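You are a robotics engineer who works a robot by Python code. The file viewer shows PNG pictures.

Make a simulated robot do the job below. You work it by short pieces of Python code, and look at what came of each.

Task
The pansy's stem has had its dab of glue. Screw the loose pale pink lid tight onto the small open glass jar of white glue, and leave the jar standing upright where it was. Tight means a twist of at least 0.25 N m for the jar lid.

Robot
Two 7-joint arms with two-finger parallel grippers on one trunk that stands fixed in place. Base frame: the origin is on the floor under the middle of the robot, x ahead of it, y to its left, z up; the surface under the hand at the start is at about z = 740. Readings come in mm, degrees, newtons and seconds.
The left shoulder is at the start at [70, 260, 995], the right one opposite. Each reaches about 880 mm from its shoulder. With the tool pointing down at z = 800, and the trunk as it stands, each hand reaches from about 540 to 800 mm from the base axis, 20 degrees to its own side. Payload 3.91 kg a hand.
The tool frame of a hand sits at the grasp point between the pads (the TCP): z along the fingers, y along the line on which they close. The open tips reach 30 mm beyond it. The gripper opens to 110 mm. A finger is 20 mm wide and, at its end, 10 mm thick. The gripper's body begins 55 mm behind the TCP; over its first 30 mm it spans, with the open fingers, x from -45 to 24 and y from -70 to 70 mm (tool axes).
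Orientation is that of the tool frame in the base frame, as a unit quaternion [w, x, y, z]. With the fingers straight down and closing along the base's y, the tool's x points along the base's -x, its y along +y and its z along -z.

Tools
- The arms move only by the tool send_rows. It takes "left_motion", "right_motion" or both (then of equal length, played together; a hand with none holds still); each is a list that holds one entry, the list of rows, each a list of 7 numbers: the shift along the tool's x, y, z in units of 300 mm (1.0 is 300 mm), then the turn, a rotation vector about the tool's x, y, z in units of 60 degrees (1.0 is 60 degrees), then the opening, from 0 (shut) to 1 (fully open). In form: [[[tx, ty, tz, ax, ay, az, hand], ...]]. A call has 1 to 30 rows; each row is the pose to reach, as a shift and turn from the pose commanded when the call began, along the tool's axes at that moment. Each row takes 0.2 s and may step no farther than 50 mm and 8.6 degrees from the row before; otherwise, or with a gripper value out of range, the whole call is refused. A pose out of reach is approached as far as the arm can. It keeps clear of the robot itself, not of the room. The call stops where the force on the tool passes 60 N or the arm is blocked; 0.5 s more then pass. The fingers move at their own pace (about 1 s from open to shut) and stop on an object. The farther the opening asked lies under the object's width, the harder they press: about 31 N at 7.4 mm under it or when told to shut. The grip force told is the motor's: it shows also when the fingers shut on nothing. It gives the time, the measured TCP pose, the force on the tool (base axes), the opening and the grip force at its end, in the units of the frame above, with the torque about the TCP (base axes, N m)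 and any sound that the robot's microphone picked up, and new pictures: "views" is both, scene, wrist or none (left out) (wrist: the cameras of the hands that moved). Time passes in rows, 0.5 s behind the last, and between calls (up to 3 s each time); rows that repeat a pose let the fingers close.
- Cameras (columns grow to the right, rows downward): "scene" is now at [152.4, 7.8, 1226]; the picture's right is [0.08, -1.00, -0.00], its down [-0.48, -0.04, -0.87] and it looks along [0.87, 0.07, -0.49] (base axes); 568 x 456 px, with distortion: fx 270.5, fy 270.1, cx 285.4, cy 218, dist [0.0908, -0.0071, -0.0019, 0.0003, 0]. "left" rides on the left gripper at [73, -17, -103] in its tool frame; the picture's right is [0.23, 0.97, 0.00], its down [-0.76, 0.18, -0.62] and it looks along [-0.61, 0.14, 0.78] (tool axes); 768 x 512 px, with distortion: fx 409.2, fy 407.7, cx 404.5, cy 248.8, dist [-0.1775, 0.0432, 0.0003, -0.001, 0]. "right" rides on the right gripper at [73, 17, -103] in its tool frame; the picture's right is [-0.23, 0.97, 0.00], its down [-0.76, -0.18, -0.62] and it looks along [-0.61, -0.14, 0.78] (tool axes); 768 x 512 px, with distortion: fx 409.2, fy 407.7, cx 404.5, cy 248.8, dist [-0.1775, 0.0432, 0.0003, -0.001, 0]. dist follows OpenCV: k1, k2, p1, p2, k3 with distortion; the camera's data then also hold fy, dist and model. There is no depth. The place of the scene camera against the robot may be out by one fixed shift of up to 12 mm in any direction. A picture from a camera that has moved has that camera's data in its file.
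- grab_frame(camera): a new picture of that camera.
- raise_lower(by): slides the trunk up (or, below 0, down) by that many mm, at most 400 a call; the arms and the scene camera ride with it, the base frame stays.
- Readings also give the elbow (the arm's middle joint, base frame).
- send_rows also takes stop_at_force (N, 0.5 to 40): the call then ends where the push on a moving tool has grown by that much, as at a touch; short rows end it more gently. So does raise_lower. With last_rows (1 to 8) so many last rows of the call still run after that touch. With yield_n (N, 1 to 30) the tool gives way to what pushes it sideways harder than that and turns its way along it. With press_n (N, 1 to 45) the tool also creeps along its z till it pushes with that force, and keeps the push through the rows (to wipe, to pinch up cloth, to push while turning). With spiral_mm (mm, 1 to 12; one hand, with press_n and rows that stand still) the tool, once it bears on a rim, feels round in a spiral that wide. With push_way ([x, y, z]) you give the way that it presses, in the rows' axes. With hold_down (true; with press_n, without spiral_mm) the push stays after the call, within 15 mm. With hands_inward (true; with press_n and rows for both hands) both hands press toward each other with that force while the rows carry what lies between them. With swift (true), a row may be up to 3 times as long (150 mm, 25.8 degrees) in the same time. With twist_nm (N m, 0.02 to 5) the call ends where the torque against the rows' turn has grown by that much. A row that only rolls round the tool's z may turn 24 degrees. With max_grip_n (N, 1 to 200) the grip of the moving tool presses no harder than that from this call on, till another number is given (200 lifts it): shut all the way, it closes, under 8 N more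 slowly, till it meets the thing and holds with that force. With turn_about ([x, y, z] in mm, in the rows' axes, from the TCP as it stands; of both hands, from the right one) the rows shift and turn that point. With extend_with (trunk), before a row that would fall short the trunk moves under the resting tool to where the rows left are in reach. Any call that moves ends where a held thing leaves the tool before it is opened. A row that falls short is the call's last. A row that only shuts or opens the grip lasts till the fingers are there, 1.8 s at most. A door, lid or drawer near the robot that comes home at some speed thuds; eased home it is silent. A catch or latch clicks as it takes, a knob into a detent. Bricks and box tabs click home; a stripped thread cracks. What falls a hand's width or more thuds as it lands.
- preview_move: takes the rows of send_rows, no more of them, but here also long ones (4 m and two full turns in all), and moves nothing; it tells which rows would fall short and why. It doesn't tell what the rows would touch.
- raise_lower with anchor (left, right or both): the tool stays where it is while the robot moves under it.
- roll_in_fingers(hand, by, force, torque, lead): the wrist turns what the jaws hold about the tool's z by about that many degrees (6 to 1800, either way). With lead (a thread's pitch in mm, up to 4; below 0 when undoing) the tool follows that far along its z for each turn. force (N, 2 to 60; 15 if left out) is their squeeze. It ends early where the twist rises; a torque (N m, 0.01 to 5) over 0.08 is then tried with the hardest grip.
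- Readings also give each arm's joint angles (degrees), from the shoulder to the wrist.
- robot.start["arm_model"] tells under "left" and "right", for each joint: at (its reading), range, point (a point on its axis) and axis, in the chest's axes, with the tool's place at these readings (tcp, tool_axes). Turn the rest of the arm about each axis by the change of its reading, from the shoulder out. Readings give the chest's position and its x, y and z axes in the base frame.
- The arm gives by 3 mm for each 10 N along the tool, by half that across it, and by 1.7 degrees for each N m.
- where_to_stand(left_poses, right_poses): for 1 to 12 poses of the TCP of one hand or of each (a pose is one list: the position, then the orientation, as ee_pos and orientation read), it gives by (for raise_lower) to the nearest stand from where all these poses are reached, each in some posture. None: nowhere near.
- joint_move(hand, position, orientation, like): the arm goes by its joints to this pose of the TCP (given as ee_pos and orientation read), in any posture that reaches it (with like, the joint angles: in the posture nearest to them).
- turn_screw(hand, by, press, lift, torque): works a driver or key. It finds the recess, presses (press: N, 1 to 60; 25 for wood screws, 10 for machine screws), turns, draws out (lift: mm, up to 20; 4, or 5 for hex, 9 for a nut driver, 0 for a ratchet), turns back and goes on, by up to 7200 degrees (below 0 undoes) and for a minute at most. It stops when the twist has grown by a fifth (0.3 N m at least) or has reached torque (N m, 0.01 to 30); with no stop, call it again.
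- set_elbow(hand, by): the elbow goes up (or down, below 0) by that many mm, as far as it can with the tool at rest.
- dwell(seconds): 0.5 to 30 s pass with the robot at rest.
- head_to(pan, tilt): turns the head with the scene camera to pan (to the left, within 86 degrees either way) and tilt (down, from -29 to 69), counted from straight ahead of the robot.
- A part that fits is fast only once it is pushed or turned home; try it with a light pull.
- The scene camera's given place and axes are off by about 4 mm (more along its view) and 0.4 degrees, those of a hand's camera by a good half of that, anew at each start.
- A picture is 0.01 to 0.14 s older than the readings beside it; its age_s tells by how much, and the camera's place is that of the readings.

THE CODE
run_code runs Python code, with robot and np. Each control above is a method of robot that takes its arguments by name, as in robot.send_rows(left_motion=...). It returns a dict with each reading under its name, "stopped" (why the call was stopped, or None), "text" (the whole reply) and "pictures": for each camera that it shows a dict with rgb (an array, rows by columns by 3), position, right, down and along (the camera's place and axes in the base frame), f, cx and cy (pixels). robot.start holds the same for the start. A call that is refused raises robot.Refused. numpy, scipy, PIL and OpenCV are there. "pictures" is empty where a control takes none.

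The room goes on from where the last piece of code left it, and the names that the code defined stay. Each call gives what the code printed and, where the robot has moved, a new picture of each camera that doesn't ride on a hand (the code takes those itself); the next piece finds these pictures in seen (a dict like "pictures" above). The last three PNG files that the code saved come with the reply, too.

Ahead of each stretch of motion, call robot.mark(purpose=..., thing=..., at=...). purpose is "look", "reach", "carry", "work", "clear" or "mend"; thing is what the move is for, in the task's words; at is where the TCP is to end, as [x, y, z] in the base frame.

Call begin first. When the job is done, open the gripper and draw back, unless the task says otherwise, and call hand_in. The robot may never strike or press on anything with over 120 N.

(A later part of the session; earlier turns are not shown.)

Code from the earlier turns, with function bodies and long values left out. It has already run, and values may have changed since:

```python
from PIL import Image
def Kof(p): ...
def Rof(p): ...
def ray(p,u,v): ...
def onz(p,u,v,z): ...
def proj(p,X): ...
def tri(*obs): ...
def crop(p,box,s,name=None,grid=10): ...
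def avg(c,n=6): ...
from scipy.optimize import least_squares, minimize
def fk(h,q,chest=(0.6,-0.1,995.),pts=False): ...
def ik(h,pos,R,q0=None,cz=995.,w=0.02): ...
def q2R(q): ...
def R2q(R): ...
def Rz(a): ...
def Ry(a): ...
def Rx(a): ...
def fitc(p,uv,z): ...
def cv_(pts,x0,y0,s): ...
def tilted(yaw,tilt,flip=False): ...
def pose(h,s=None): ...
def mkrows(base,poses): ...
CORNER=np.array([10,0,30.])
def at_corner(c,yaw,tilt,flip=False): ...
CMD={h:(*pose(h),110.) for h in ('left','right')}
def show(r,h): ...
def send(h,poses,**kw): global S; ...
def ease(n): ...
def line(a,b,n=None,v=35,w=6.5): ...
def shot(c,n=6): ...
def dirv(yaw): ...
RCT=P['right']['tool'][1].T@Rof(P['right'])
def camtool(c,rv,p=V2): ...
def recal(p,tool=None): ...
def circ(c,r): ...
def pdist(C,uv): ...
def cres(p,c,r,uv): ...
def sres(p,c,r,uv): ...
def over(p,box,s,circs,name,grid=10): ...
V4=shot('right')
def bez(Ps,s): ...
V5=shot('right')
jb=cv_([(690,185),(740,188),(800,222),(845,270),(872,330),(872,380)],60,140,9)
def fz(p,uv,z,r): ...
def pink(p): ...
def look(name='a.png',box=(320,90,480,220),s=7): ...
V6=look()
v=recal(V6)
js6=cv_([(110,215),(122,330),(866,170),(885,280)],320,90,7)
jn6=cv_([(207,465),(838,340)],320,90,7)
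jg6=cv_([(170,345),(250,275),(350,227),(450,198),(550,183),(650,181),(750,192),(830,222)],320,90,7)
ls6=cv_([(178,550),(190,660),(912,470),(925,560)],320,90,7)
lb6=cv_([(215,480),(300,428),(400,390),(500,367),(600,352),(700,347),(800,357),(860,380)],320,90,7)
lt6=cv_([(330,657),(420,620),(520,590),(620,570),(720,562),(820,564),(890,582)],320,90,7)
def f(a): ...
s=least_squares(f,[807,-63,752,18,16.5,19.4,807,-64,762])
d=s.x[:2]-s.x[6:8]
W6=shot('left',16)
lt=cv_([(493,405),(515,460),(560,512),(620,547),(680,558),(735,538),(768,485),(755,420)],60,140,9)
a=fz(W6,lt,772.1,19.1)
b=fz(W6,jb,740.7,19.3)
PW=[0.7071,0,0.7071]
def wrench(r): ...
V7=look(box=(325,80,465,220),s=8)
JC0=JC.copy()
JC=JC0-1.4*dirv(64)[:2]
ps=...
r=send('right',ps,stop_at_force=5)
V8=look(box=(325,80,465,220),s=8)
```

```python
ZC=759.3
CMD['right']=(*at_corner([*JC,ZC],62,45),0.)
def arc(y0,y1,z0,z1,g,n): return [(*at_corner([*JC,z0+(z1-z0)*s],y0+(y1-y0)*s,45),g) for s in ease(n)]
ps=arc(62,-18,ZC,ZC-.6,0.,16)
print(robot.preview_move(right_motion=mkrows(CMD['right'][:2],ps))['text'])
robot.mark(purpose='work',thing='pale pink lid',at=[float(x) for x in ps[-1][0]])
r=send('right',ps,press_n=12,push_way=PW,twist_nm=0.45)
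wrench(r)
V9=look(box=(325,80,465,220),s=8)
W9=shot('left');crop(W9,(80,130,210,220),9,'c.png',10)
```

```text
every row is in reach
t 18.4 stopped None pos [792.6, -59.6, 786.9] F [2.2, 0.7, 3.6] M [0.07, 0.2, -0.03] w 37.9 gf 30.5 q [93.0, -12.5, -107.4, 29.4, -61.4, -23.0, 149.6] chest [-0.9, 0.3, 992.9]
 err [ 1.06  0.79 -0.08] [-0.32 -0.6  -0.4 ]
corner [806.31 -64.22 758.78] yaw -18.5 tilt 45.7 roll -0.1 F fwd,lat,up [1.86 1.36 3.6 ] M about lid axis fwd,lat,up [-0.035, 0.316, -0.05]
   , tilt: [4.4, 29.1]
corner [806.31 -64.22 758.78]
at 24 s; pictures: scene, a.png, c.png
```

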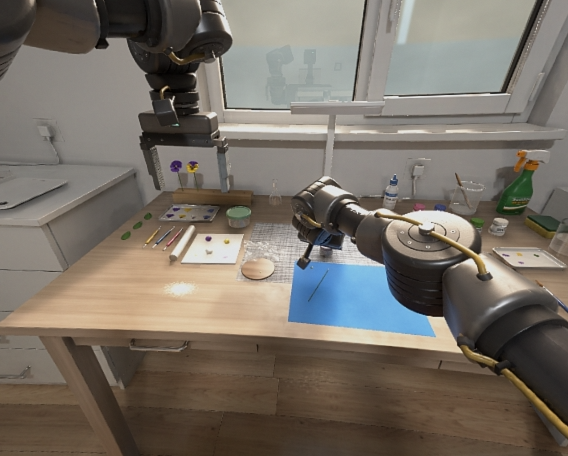

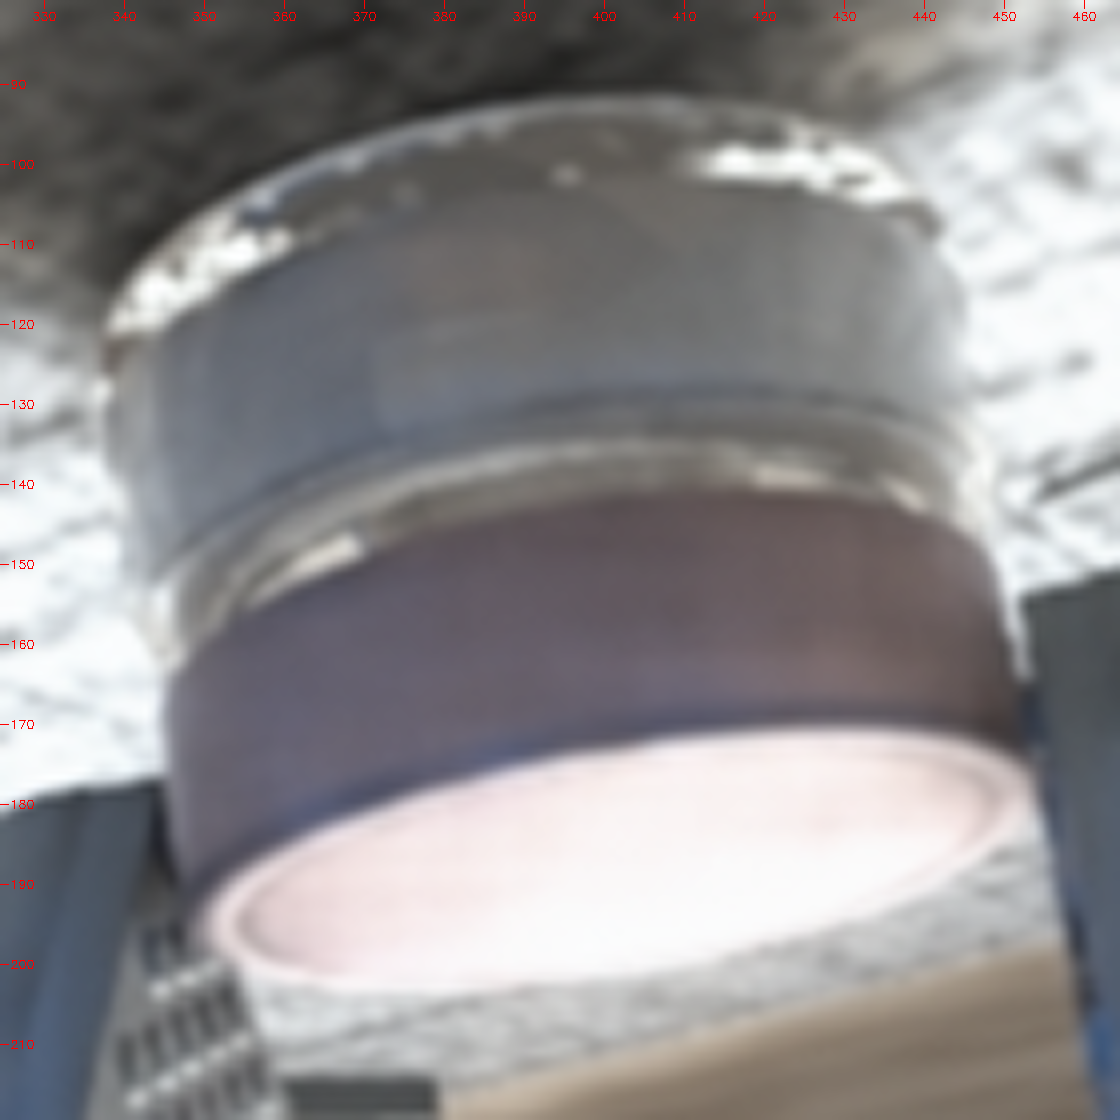

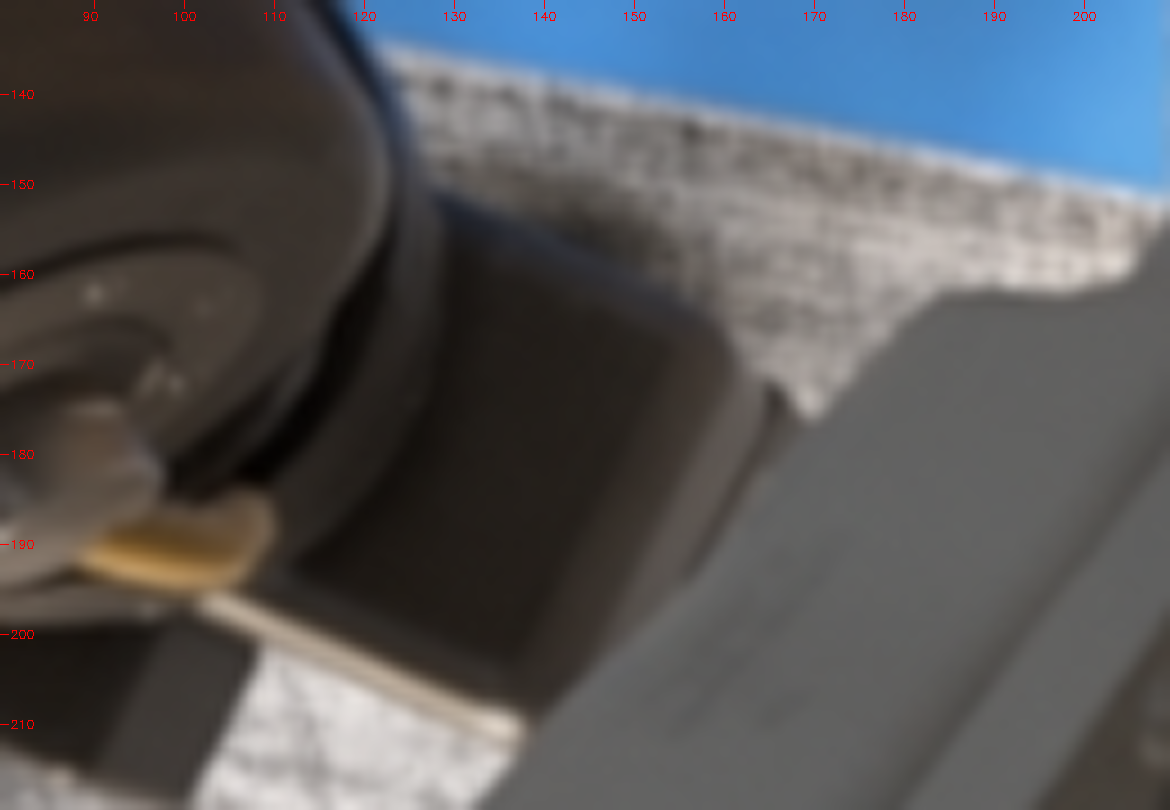

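```python
def toolfromcam(p):
    R=Rof(p)@RCT.T; t=p['position']-R@np.array([74.1,15.7,-103.5]); c=t+R@CORNER; z=R[:,2]
    return c,np.array([np.degrees(np.arctan2(z[1],z[0])),np.degrees(np.arccos(-z[2])),np.degrees(np.arcsin(R[2,1]))])
V9b=shot('right')
for p_ in (V4,V5,V6,V7,V8,V9,V9b): print(toolfromcam(p_))
Image.fromarray(V9b['rgb']).save('b.png')
def prof(V):
    g=V['rgb'].astype(float).mean(2);return g[80:180,402:412].mean(1)
def strip(Vs,name='a.png'):
    Image.fromarray(np.hstack([crop(V,(390,80,420,180),10,None,5) for V in Vs])).save(name)
strip([V7,V8,V9,V9b])
print(r['text'])
```

```text
(array([ 826.35, -128.81,  742.75]), array([49.98, 45.04, -0.05]))
(array([807.14, -63.4 , 769.62]), array([62.03, 44.95, -0.1 ]))
(array([804.14, -63.52, 764.39]), array([62.11, 45.06, -0.09]))
(array([805.56, -62.77, 762.62]), array([61.8 , 44.97, -0.23]))
(array([804.99, -64.  , 760.44]), array([61.96, 45.03, -0.13]))
(array([806.94, -64.94, 760.49]), array([-18.52,  45.82,  -0.25]))
(array([807.05, -65.35, 761.02]), array([-18.64,  45.82,  -0.29]))
t: 18.4
left_ee_pos: [601.1, 212.4, 1048.0]
left_orientation: [0.001, 0.0, 1.0, 0.001]
left_wrist_force: [0.0, 0.4, 0.0]
left_moment: [-0.03, 0.02, 0.0]
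left_grip_width: 110.0
left_grip_force: 0.0
left_joint angles: [136.3, 0.6, -145.9, 54.6, -83.6, 66.6, 122.7]
left_elbow: [347.9, 246.0, 1251.3]
right_ee_pos: [792.6, -59.6, 786.9]
right_orientation: [0.383, 0.147, 0.91, -0.063]
right_wrist_force: [2.2, 0.7, 3.6]
right_moment: [0.07, 0.2, -0.03]
right_grip_width: 37.9
right_grip_force: 30.5
right_joint angles: [93.0, -12.5, -107.4, 29.4, -61.4, -23.0, 149.6]
right_elbow: [433.9, -149.2, 1004.7]
right joints allow a turn about the tool's z of: [170.0, -350.0]
trunk travel left (down, up): [-504.0, 436.0]
chest position: [-0.9, 0.3, 992.9]
chest axes: [[1.0, -0.0001, 0.0015], [0.0001, 1.0, -0.0004], [-0.0015, 0.0004, 1.0]]
head pan, tilt: [4.4, 29.1]
at 29 s; pictures: b.png, a.png
```

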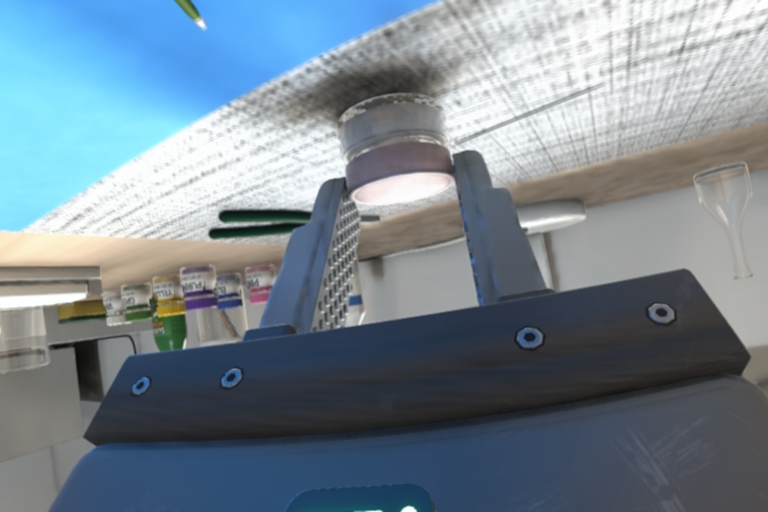

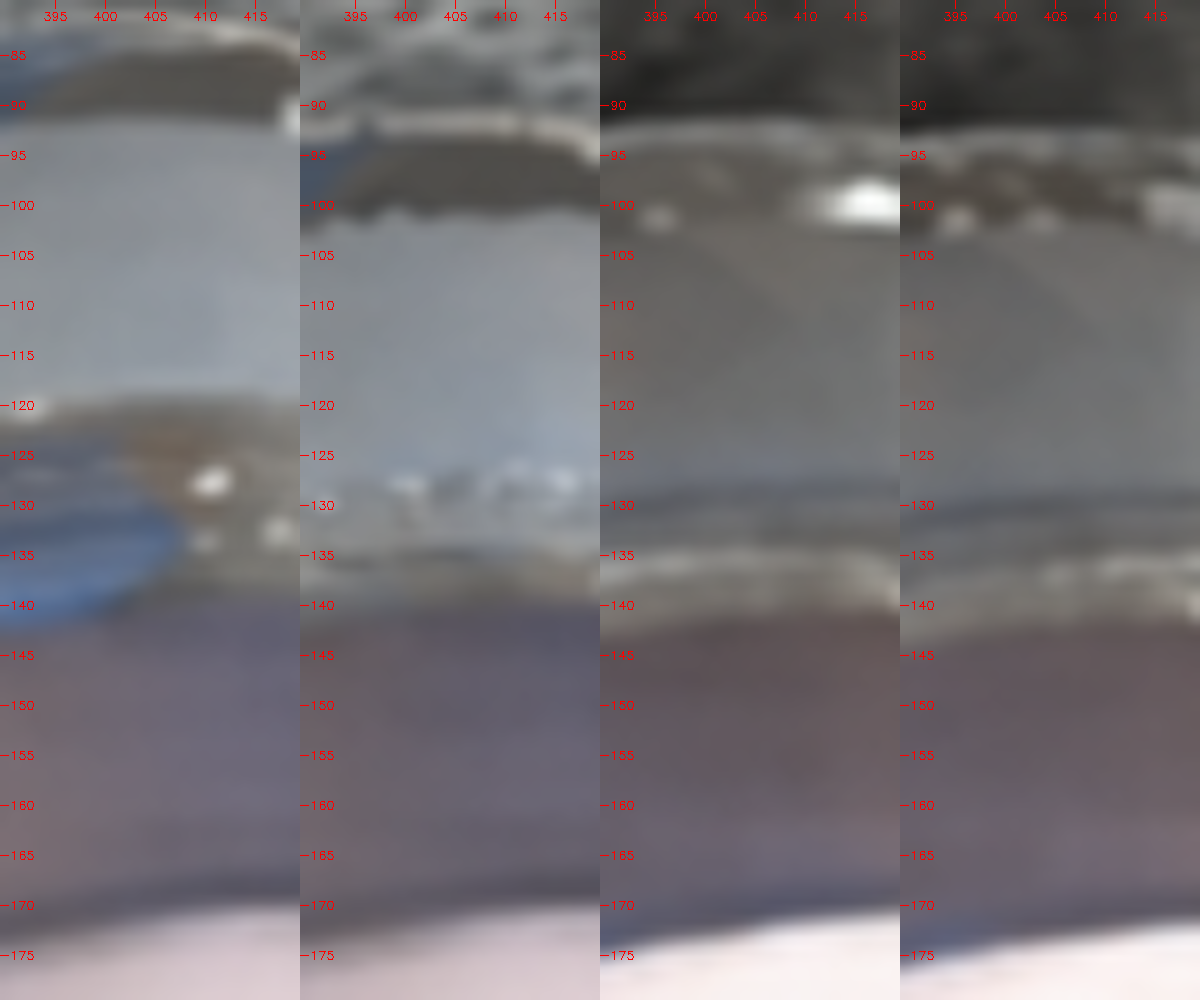

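```python
ZC=758.5
CMD['right']=(*at_corner([*JC,ZC],-18,45),0.)
r=send('right',[(*CMD['right'][:2],49.)])
wrench(r)
V10=shot('right',3);print(toolfromcam(V10));crop(V10,(325,80,465,220),8,'a.png')
```

```text
t 33.6 stopped None pos [792.9, -60.8, 786.1] F [0.6, -0.6, 1.1] M [0.01, -0.01, 0.01] w 48.6 gf 0.2 q [93.0, -12.4, -107.3, 29.7, -61.4, -23.4, 149.8] chest [0.8, 0.4, 995.0]
 err [ 1.36 -0.41 -0.68] [-0.45 -0.73 -0.45]
corner [806.67 -65.5  758.02] yaw -18.6 tilt 45.8 roll -0.2 F fwd,lat,up [ 0.76 -0.38  1.1 ] M about lid axis fwd,lat,up [0.023, 0.031, 0.015]
   , tilt: [4.4, 29.1]
(array([808.22, -65.54, 758.29]), array([-18.71,  45.73,  -0.32]))
at 34 s; pictures: scene, a.png
```

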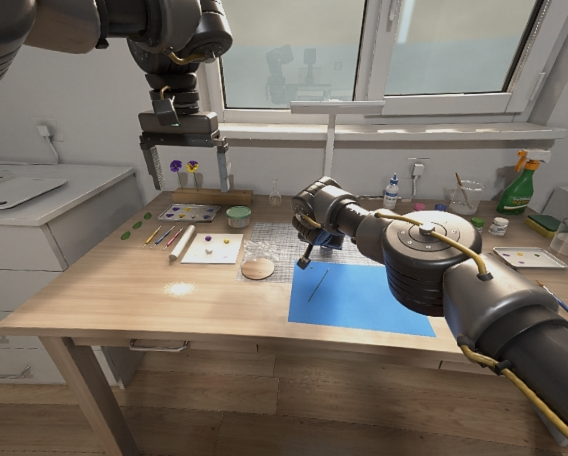

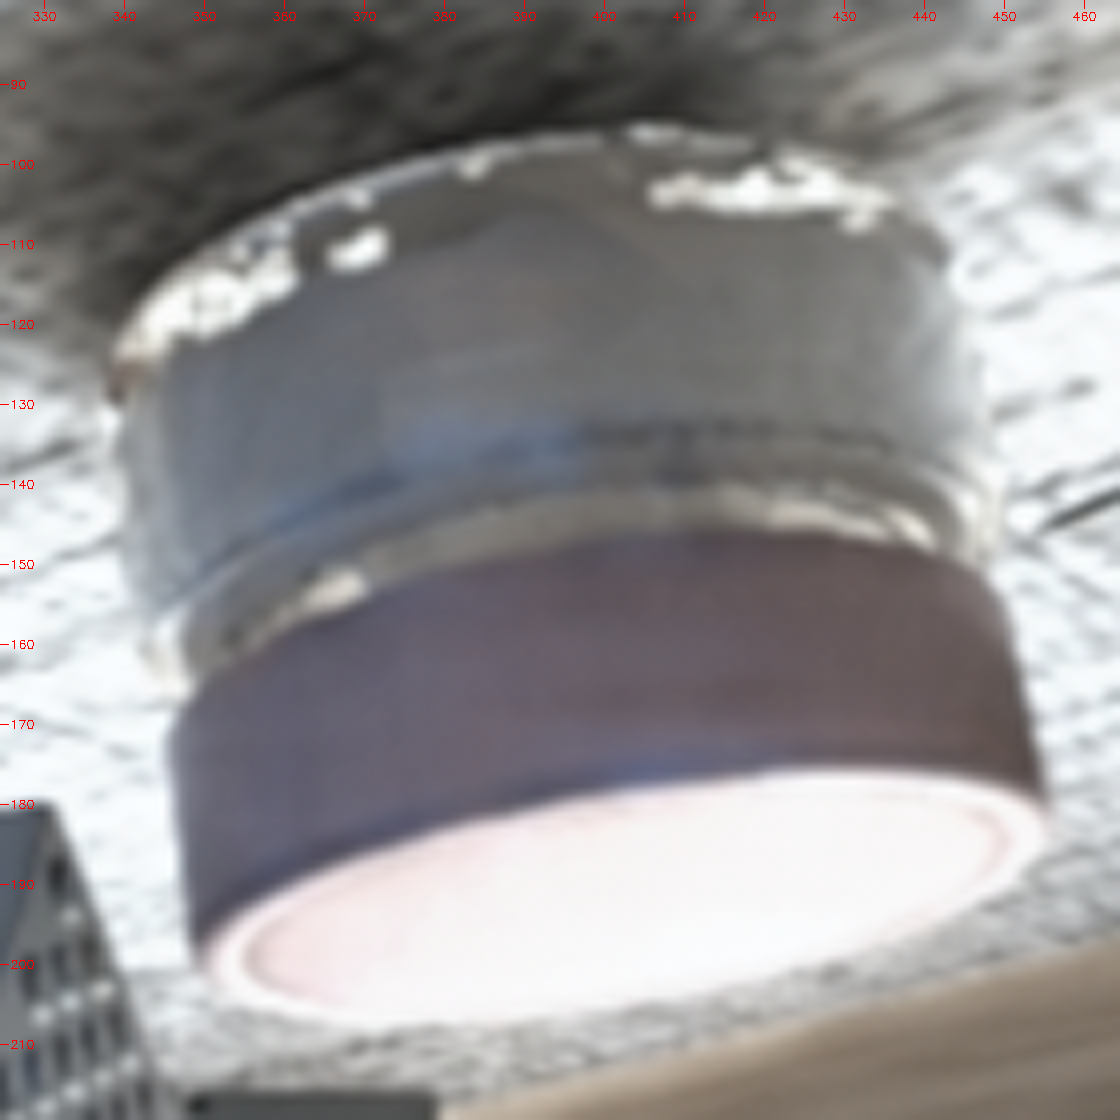

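```python
CMD['right']=(*at_corner([*JC,757.8],-18,45),49.)
JA=JC.copy();JC=JC+np.array([.9,-.4])
def swing(y0,y1,c0,c1,g0,g1,n): return [(*at_corner(np.array(c0)+(np.array(c1)-c0)*s,y0+(y1-y0)*s,45),g0+(g1-g0)*s) for s in ease(n)]
ps=swing(-18,62,[*JA,757.8],[*JC,759.5],49.,49.,12)
robot.mark(purpose='reach',thing='pale pink lid',at=[float(x) for x in ps[-1][0]])
r=send('right',ps)
wrench(r)
V11=shot('right',4);print(toolfromcam(V11));crop(V11,(325,80,465,220),8,'a.png')
W11=shot('left',8);over(W11,(100,150,170,215),14,[((*b,768),19.1),((*b,740.7),19.3)],'c.png')
strip([V8,V11,V9,V10],'b.png')
```

```text
t 36.6 stopped None pos [797.8, -78.1, 782.9] F [-0.6, 0.4, -0.1] M [0.0, 0.02, -0.02] w 48.6 gf 0.0 q [92.7, 5.8, -119.4, 32.4, -24.1, 40.5, 87.3] chest [-0.2, -0.9, 995.8]
 err [-1.45 -0.45 -4.88] [-0.   -0.07 -0.29]
corner [804.53 -65.65 754.62] yaw 61.7 tilt 45.0 roll -0.1 F fwd,lat,up [ 0.07  0.72 -0.1 ] M about lid axis fwd,lat,up [-0.003, 0.01, -0.03]
   , tilt: [4.4, 29.1]
(array([804.57, -65.63, 753.54]), array([61.61, 45.07, -0.16]))
at 37 s; pictures: scene, a.png, c.png, b.png
```

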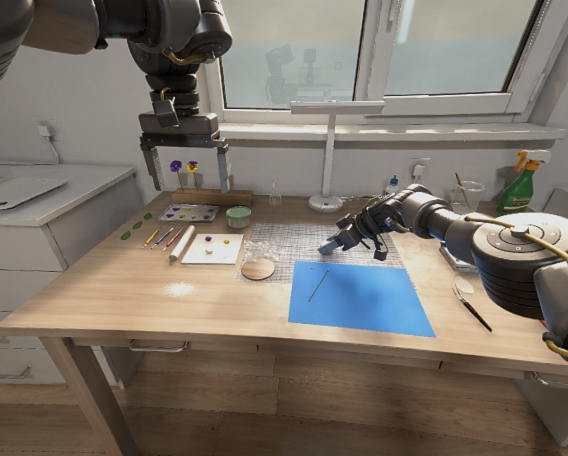

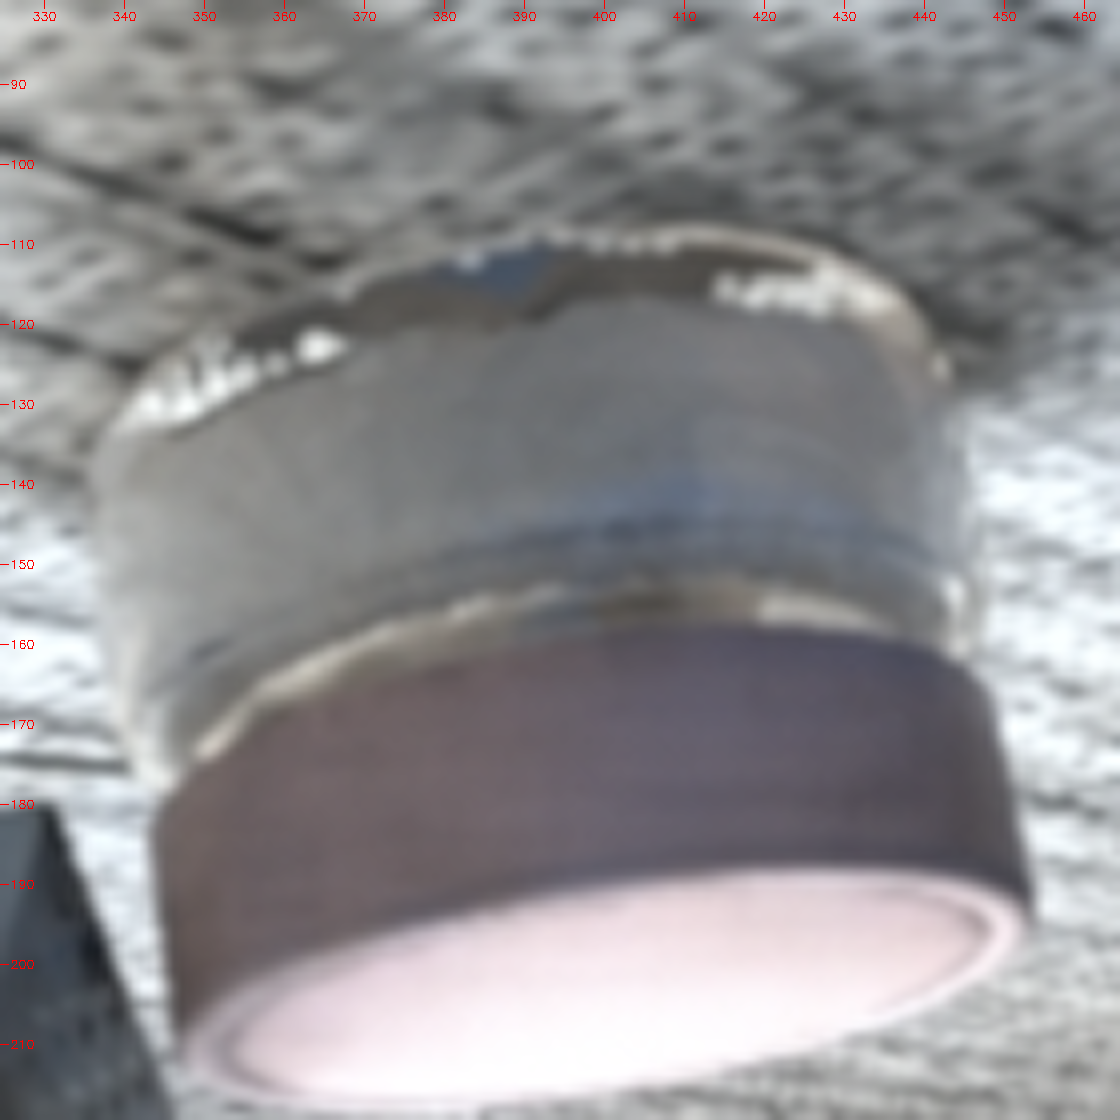

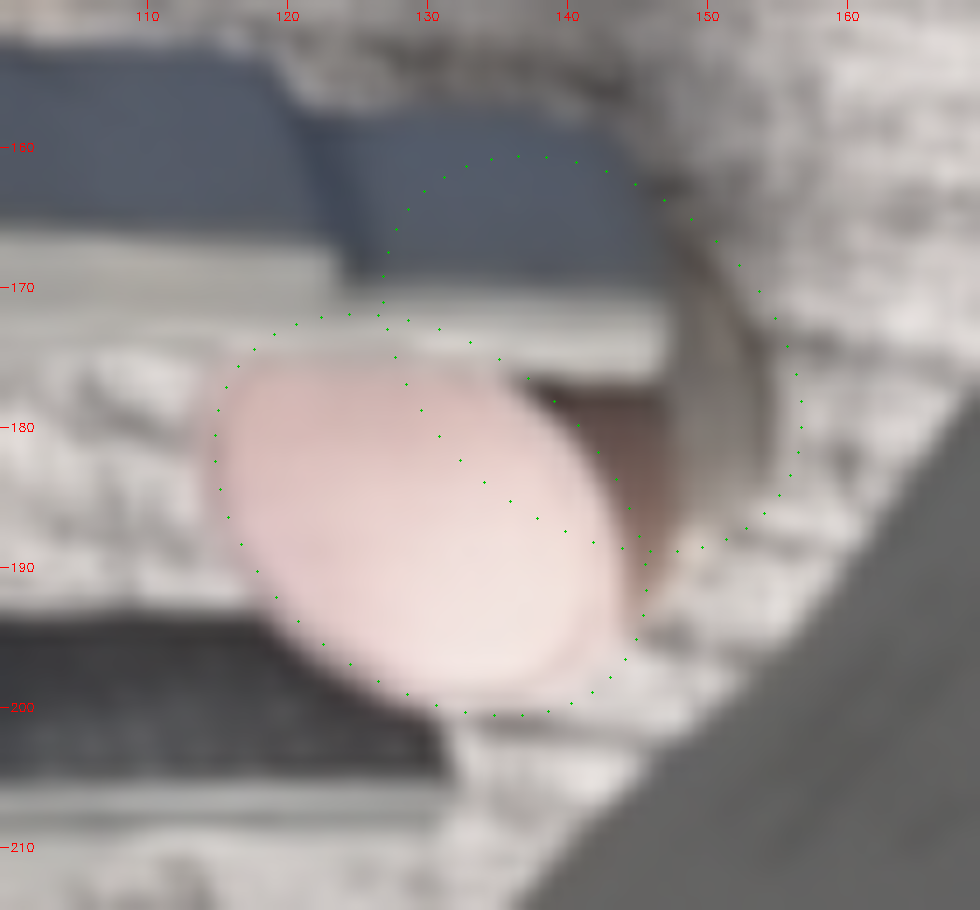

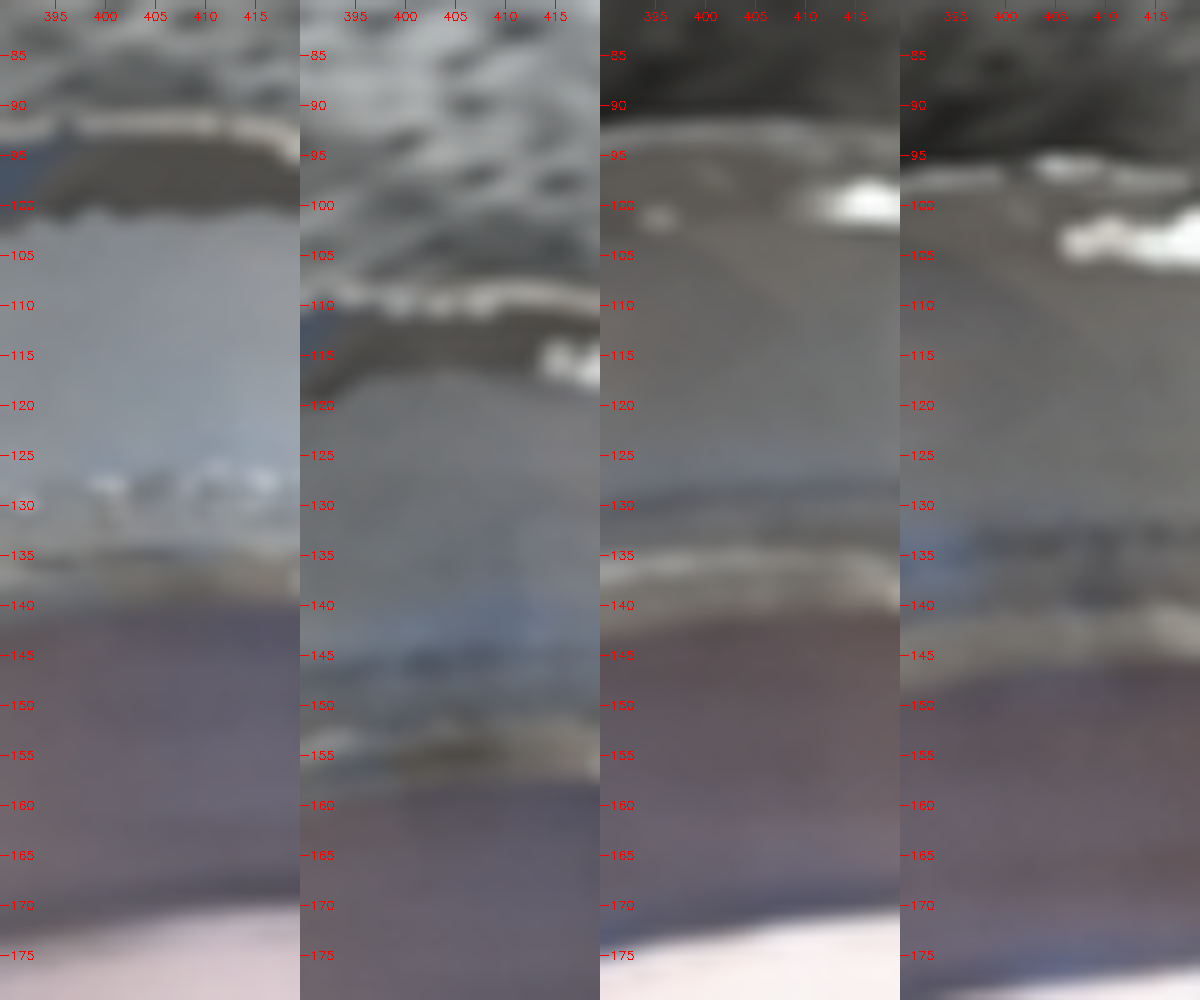

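```python
CMD['right']=(*at_corner([804.3,-65.4,753.9],62,45),49.)
JC=np.array([804.8,-65.6]);ZC=759.6
ps=swing(62,62,[804.3,-65.4,753.9],[*JC,ZC],49.,45.,2)+[(*at_corner([*JC,ZC],62,45),0.)]
r=send('right',ps)
wrench(r)
V12=shot('right',3);print(toolfromcam(V12));crop(V12,(325,80,465,220),8,'a.png')
```

```text
t 38.1 stopped None pos [798.1, -77.0, 787.2] F [0.1, 0.2, -0.5] M [-0.03, 0.0, 0.01] w 37.7 gf 30.9 q [93.2, 5.9, -119.2, 32.7, -24.6, 40.7, 87.3] chest [-0.1, -1.1, 995.7]
 err [-0.06  1.09 -0.68] [ 0.03  0.08 -0.23]
corner [804.75 -64.52 758.91] yaw 61.9 tilt 45.0 roll 0.1 F fwd,lat,up [ 0.22  0.01 -0.5 ] M about lid axis fwd,lat,up [-0.014, 0.026, 0.01]
   , tilt: [4.4, 29.1]
(array([803.91, -64.77, 759.18]), array([61.81, 45.09, -0.13]))
at 38 s; pictures: scene, a.png
```

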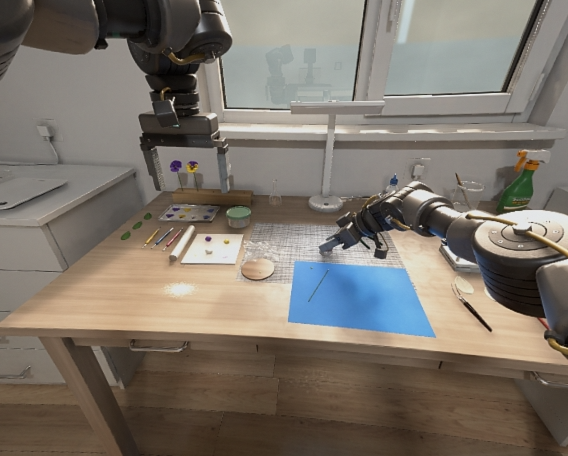

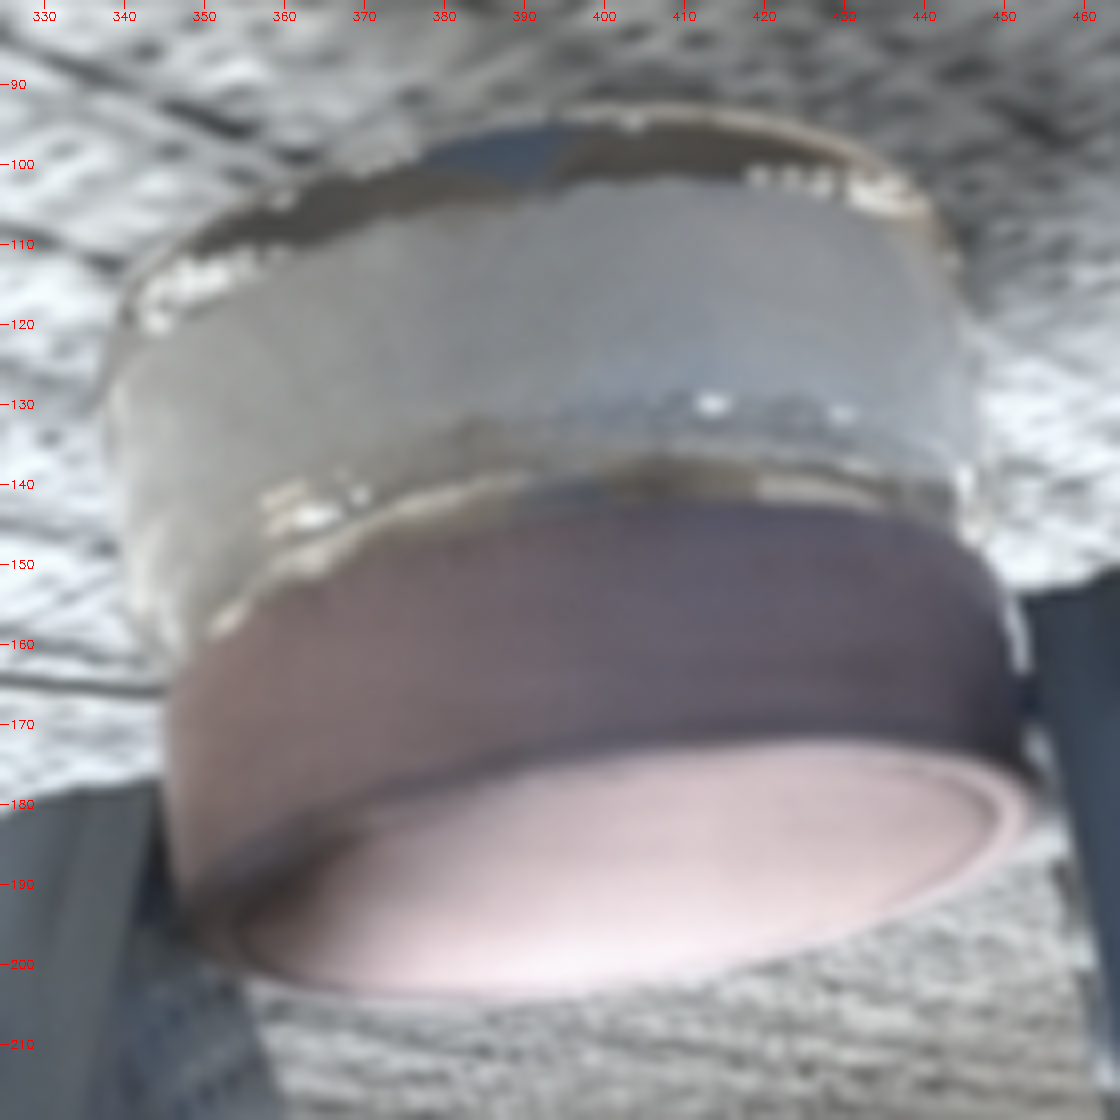

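```python
ps=arc(62,22,ZC,ZC-.3,0.,9)
robot.mark(purpose='work',thing='pale pink lid',at=[float(x) for x in at_corner([*JC,758.5],-10,45)[0]])
r=send('right',ps,press_n=20,push_way=PW,twist_nm=0.5)
wrench(r)
V13=shot('right',2);print(toolfromcam(V13));crop(V13,(325,80,465,220),8,'a.png')
strip([V8,V12,V13],'b.png')
```

```text
t 40.4 stopped None pos [792.1, -68.3, 786.6] F [4.1, 0.6, 23.1] M [-0.03, 0.03, -0.01] w 37.7 gf 30.7 q [93.5, 10.5, -105.0, 58.8, -38.3, -11.1, 116.5] chest [-2.8, 0.2, 995.7]
 err [ 0.41  2.6  -0.98] [ 0.57 -1.22  0.11]
corner [805.8  -62.7  758.66] yaw 22.2 tilt 46.3 roll 0.1 F fwd,lat,up [ 4.02 -0.99 23.1 ] M about lid axis fwd,lat,up [0.011, 0.494, 0.005]
   , tilt: [4.4, 29.1]
(array([807.05, -62.86, 759.39]), array([22.13, 46.42,  0.06]))
at 41 s; pictures: scene, a.png, b.png
```

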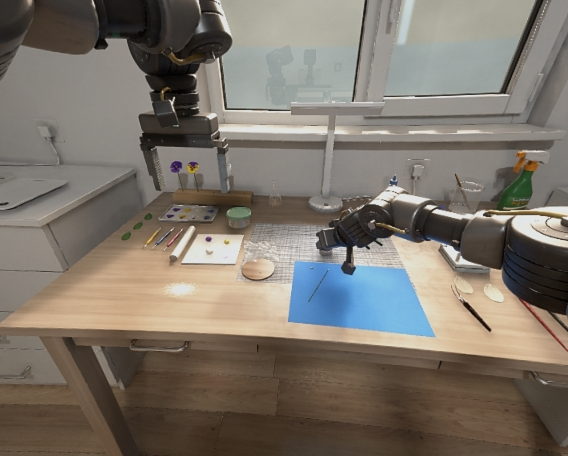

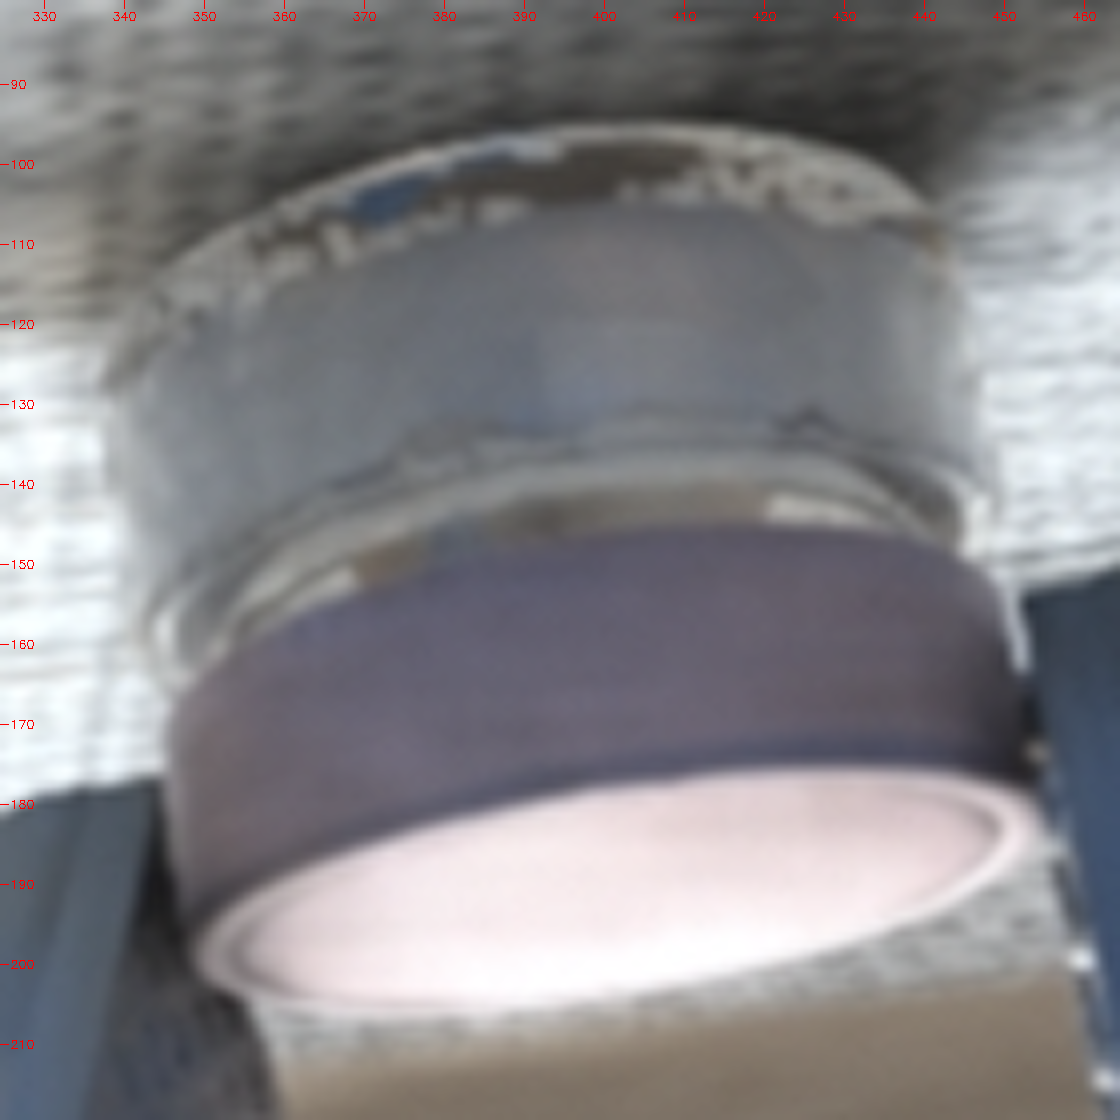

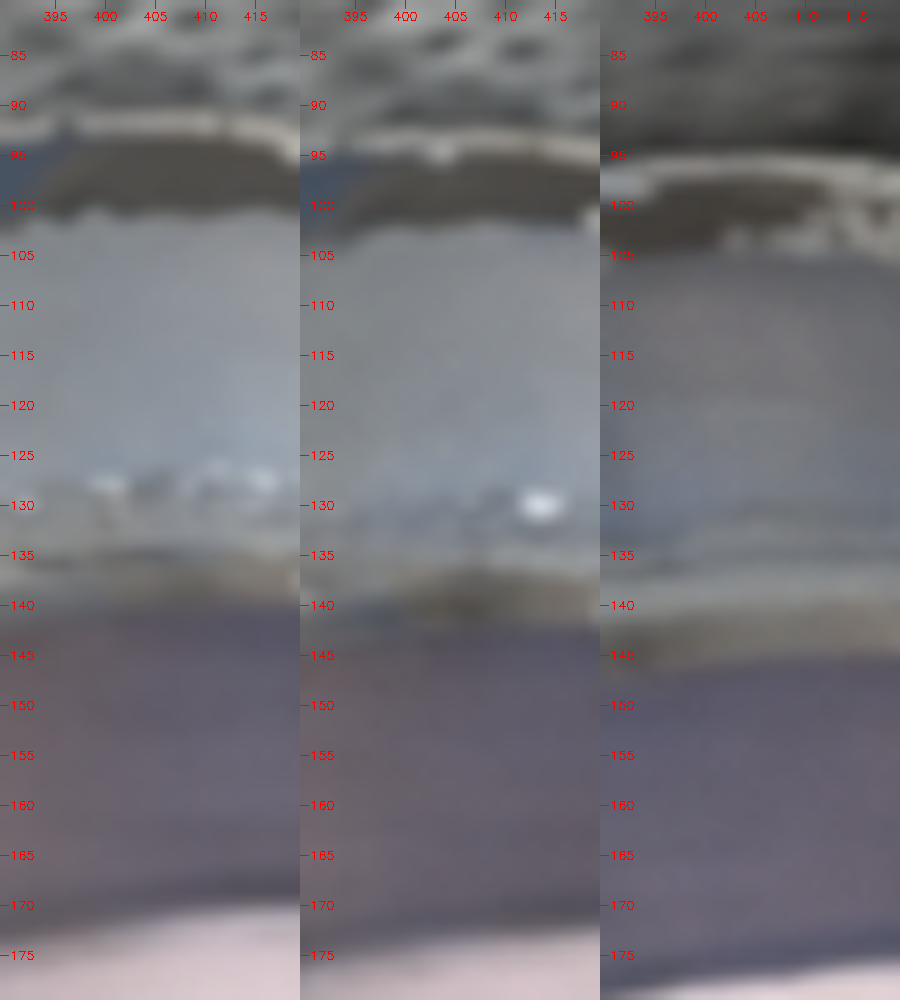

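```python
def arc2(y0,y1,z0,z1,t0,t1,g,n,k=3): return [(*at_corner([*JC,z0+(z1-z0)*s],y0+(y1-y0)*s,t0+(t1-t0)*min(1,(i+1)/k)),g) for i,s in enumerate(ease(n))]
ZC=ZC-.3
ps=arc2(22,-10,ZC,ZC-.2,45,43.8,0.,9)
r=send('right',ps,press_n=20,push_way=PW,twist_nm=0.11)
wrench(r)
V14=shot('right',2);print(toolfromcam(V14));crop(V14,(325,80,465,220),8,'a.png')
strip([V8,V12,V13,V14],'b.png')
```

```text
t 49.0 stopped None pos [791.4, -61.3, 785.5] F [-0.7, 0.5, 18.0] M [-0.03, -0.75, 0.1] w 37.7 gf 31.2 q [91.6, -4.5, -99.1, 41.1, -58.2, -28.5, 140.7] chest [-3.0, 0.3, 995.7]
 err [-0.06  1.95 -2.17] [-0.04 -1.19  0.  ]
corner [805.33 -63.67 757.21] yaw -9.8 tilt 45.0 roll 0.2 F fwd,lat,up [-0.78  0.37 18.  ] M about lid axis fwd,lat,up [0.087, -0.512, 0.095]
   , tilt: [4.4, 29.1]
(array([806.76, -62.63, 756.76]), array([-9.62, 44.99,  0.14]))
at 50 s; pictures: scene, a.png, b.png
```

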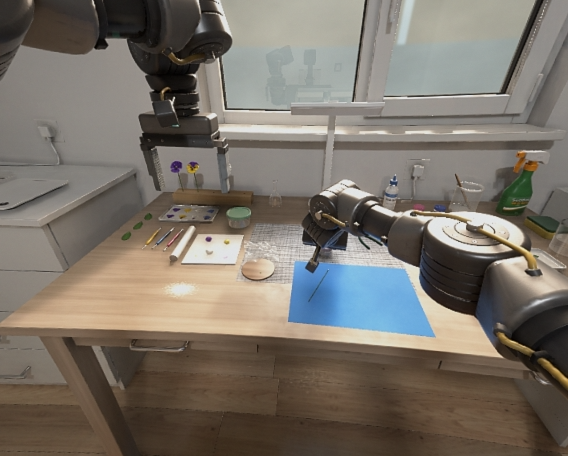

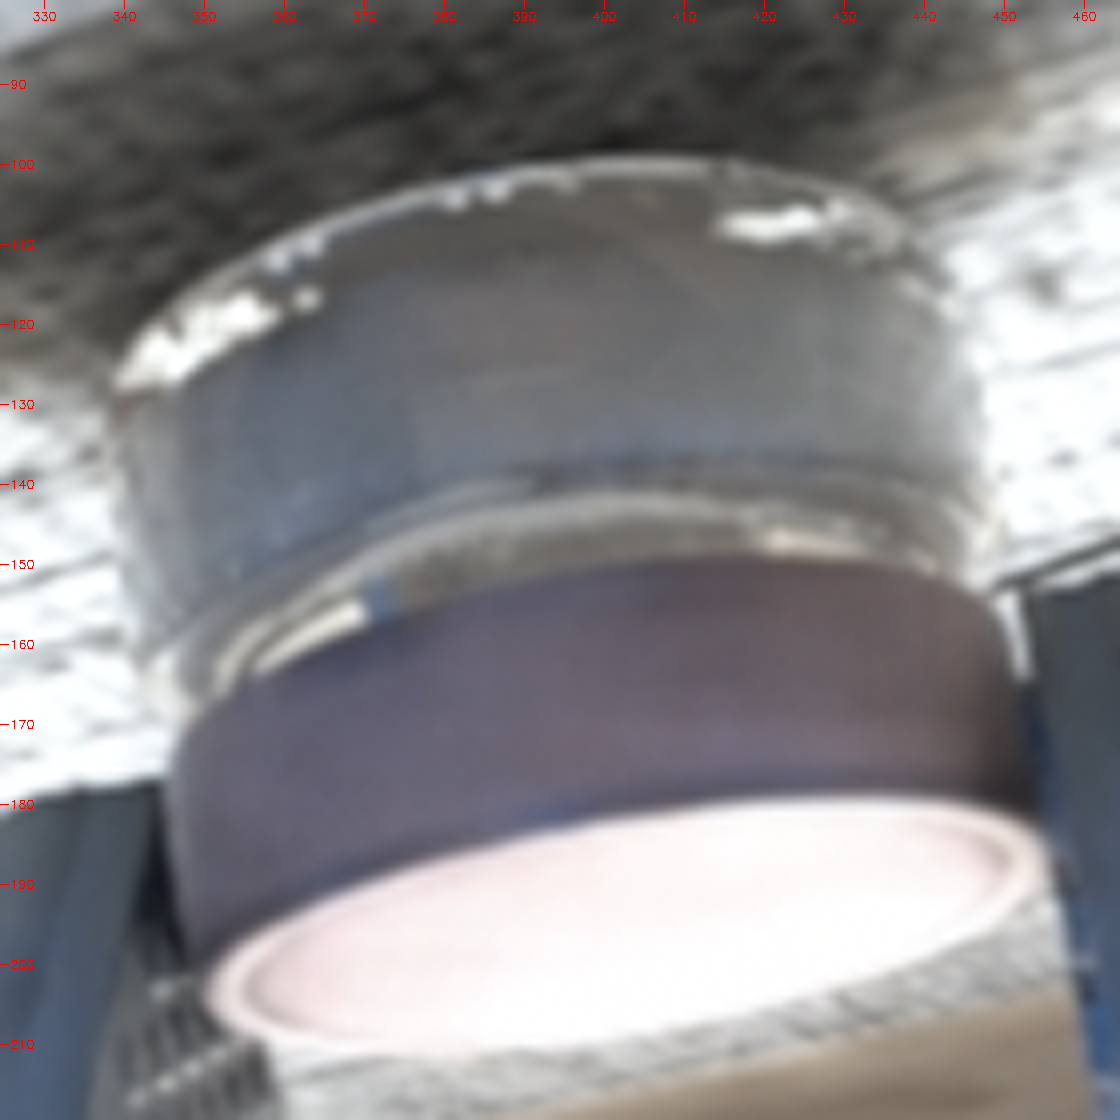

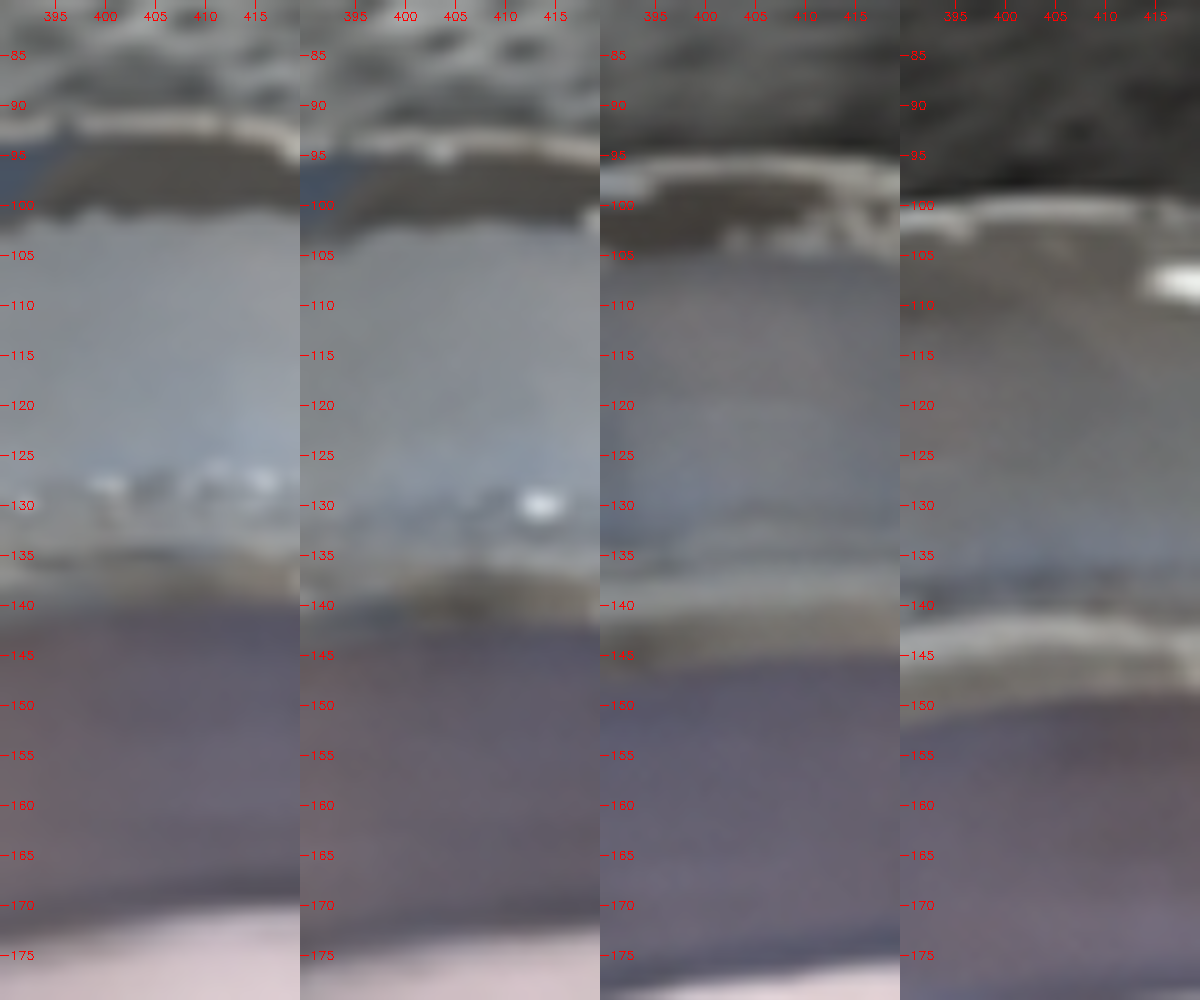

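```python
ZC=ZC-.2
ps=arc2(-10,-10,ZC,ZC+7.5,43.8,45,0.,4)
r=send('right',ps)
wrench(r)
V15=shot('right',3);print(toolfromcam(V15));crop(V15,(325,70,465,220),8,'a.png')
strip([V8,V12,V14,V15],'b.png')
```

```text
t 54.5 stopped None pos [791.1, -62.6, 784.6] F [0.8, -1.3, 9.6] M [0.06, -0.08, 0.04] w 37.7 gf 31.0 q [91.7, -3.7, -98.8, 43.0, -58.4, -29.7, 141.5] chest [-0.1, -0.1, 994.4]
 err [  0.23   0.54 -10.28] [ 0.12 -0.47  0.01]
corner [805.26 -64.99 756.43] yaw -9.8 tilt 45.4 roll 0.2 F fwd,lat,up [ 1.01 -1.15  9.6 ] M about lid axis fwd,lat,up [0.105, 0.098, 0.056]
   , tilt: [4.4, 29.1]
(array([806.39, -64.48, 755.96]), array([-10.  ,  45.38,   0.01]))
at 56 s; pictures: scene, a.png, b.png
```

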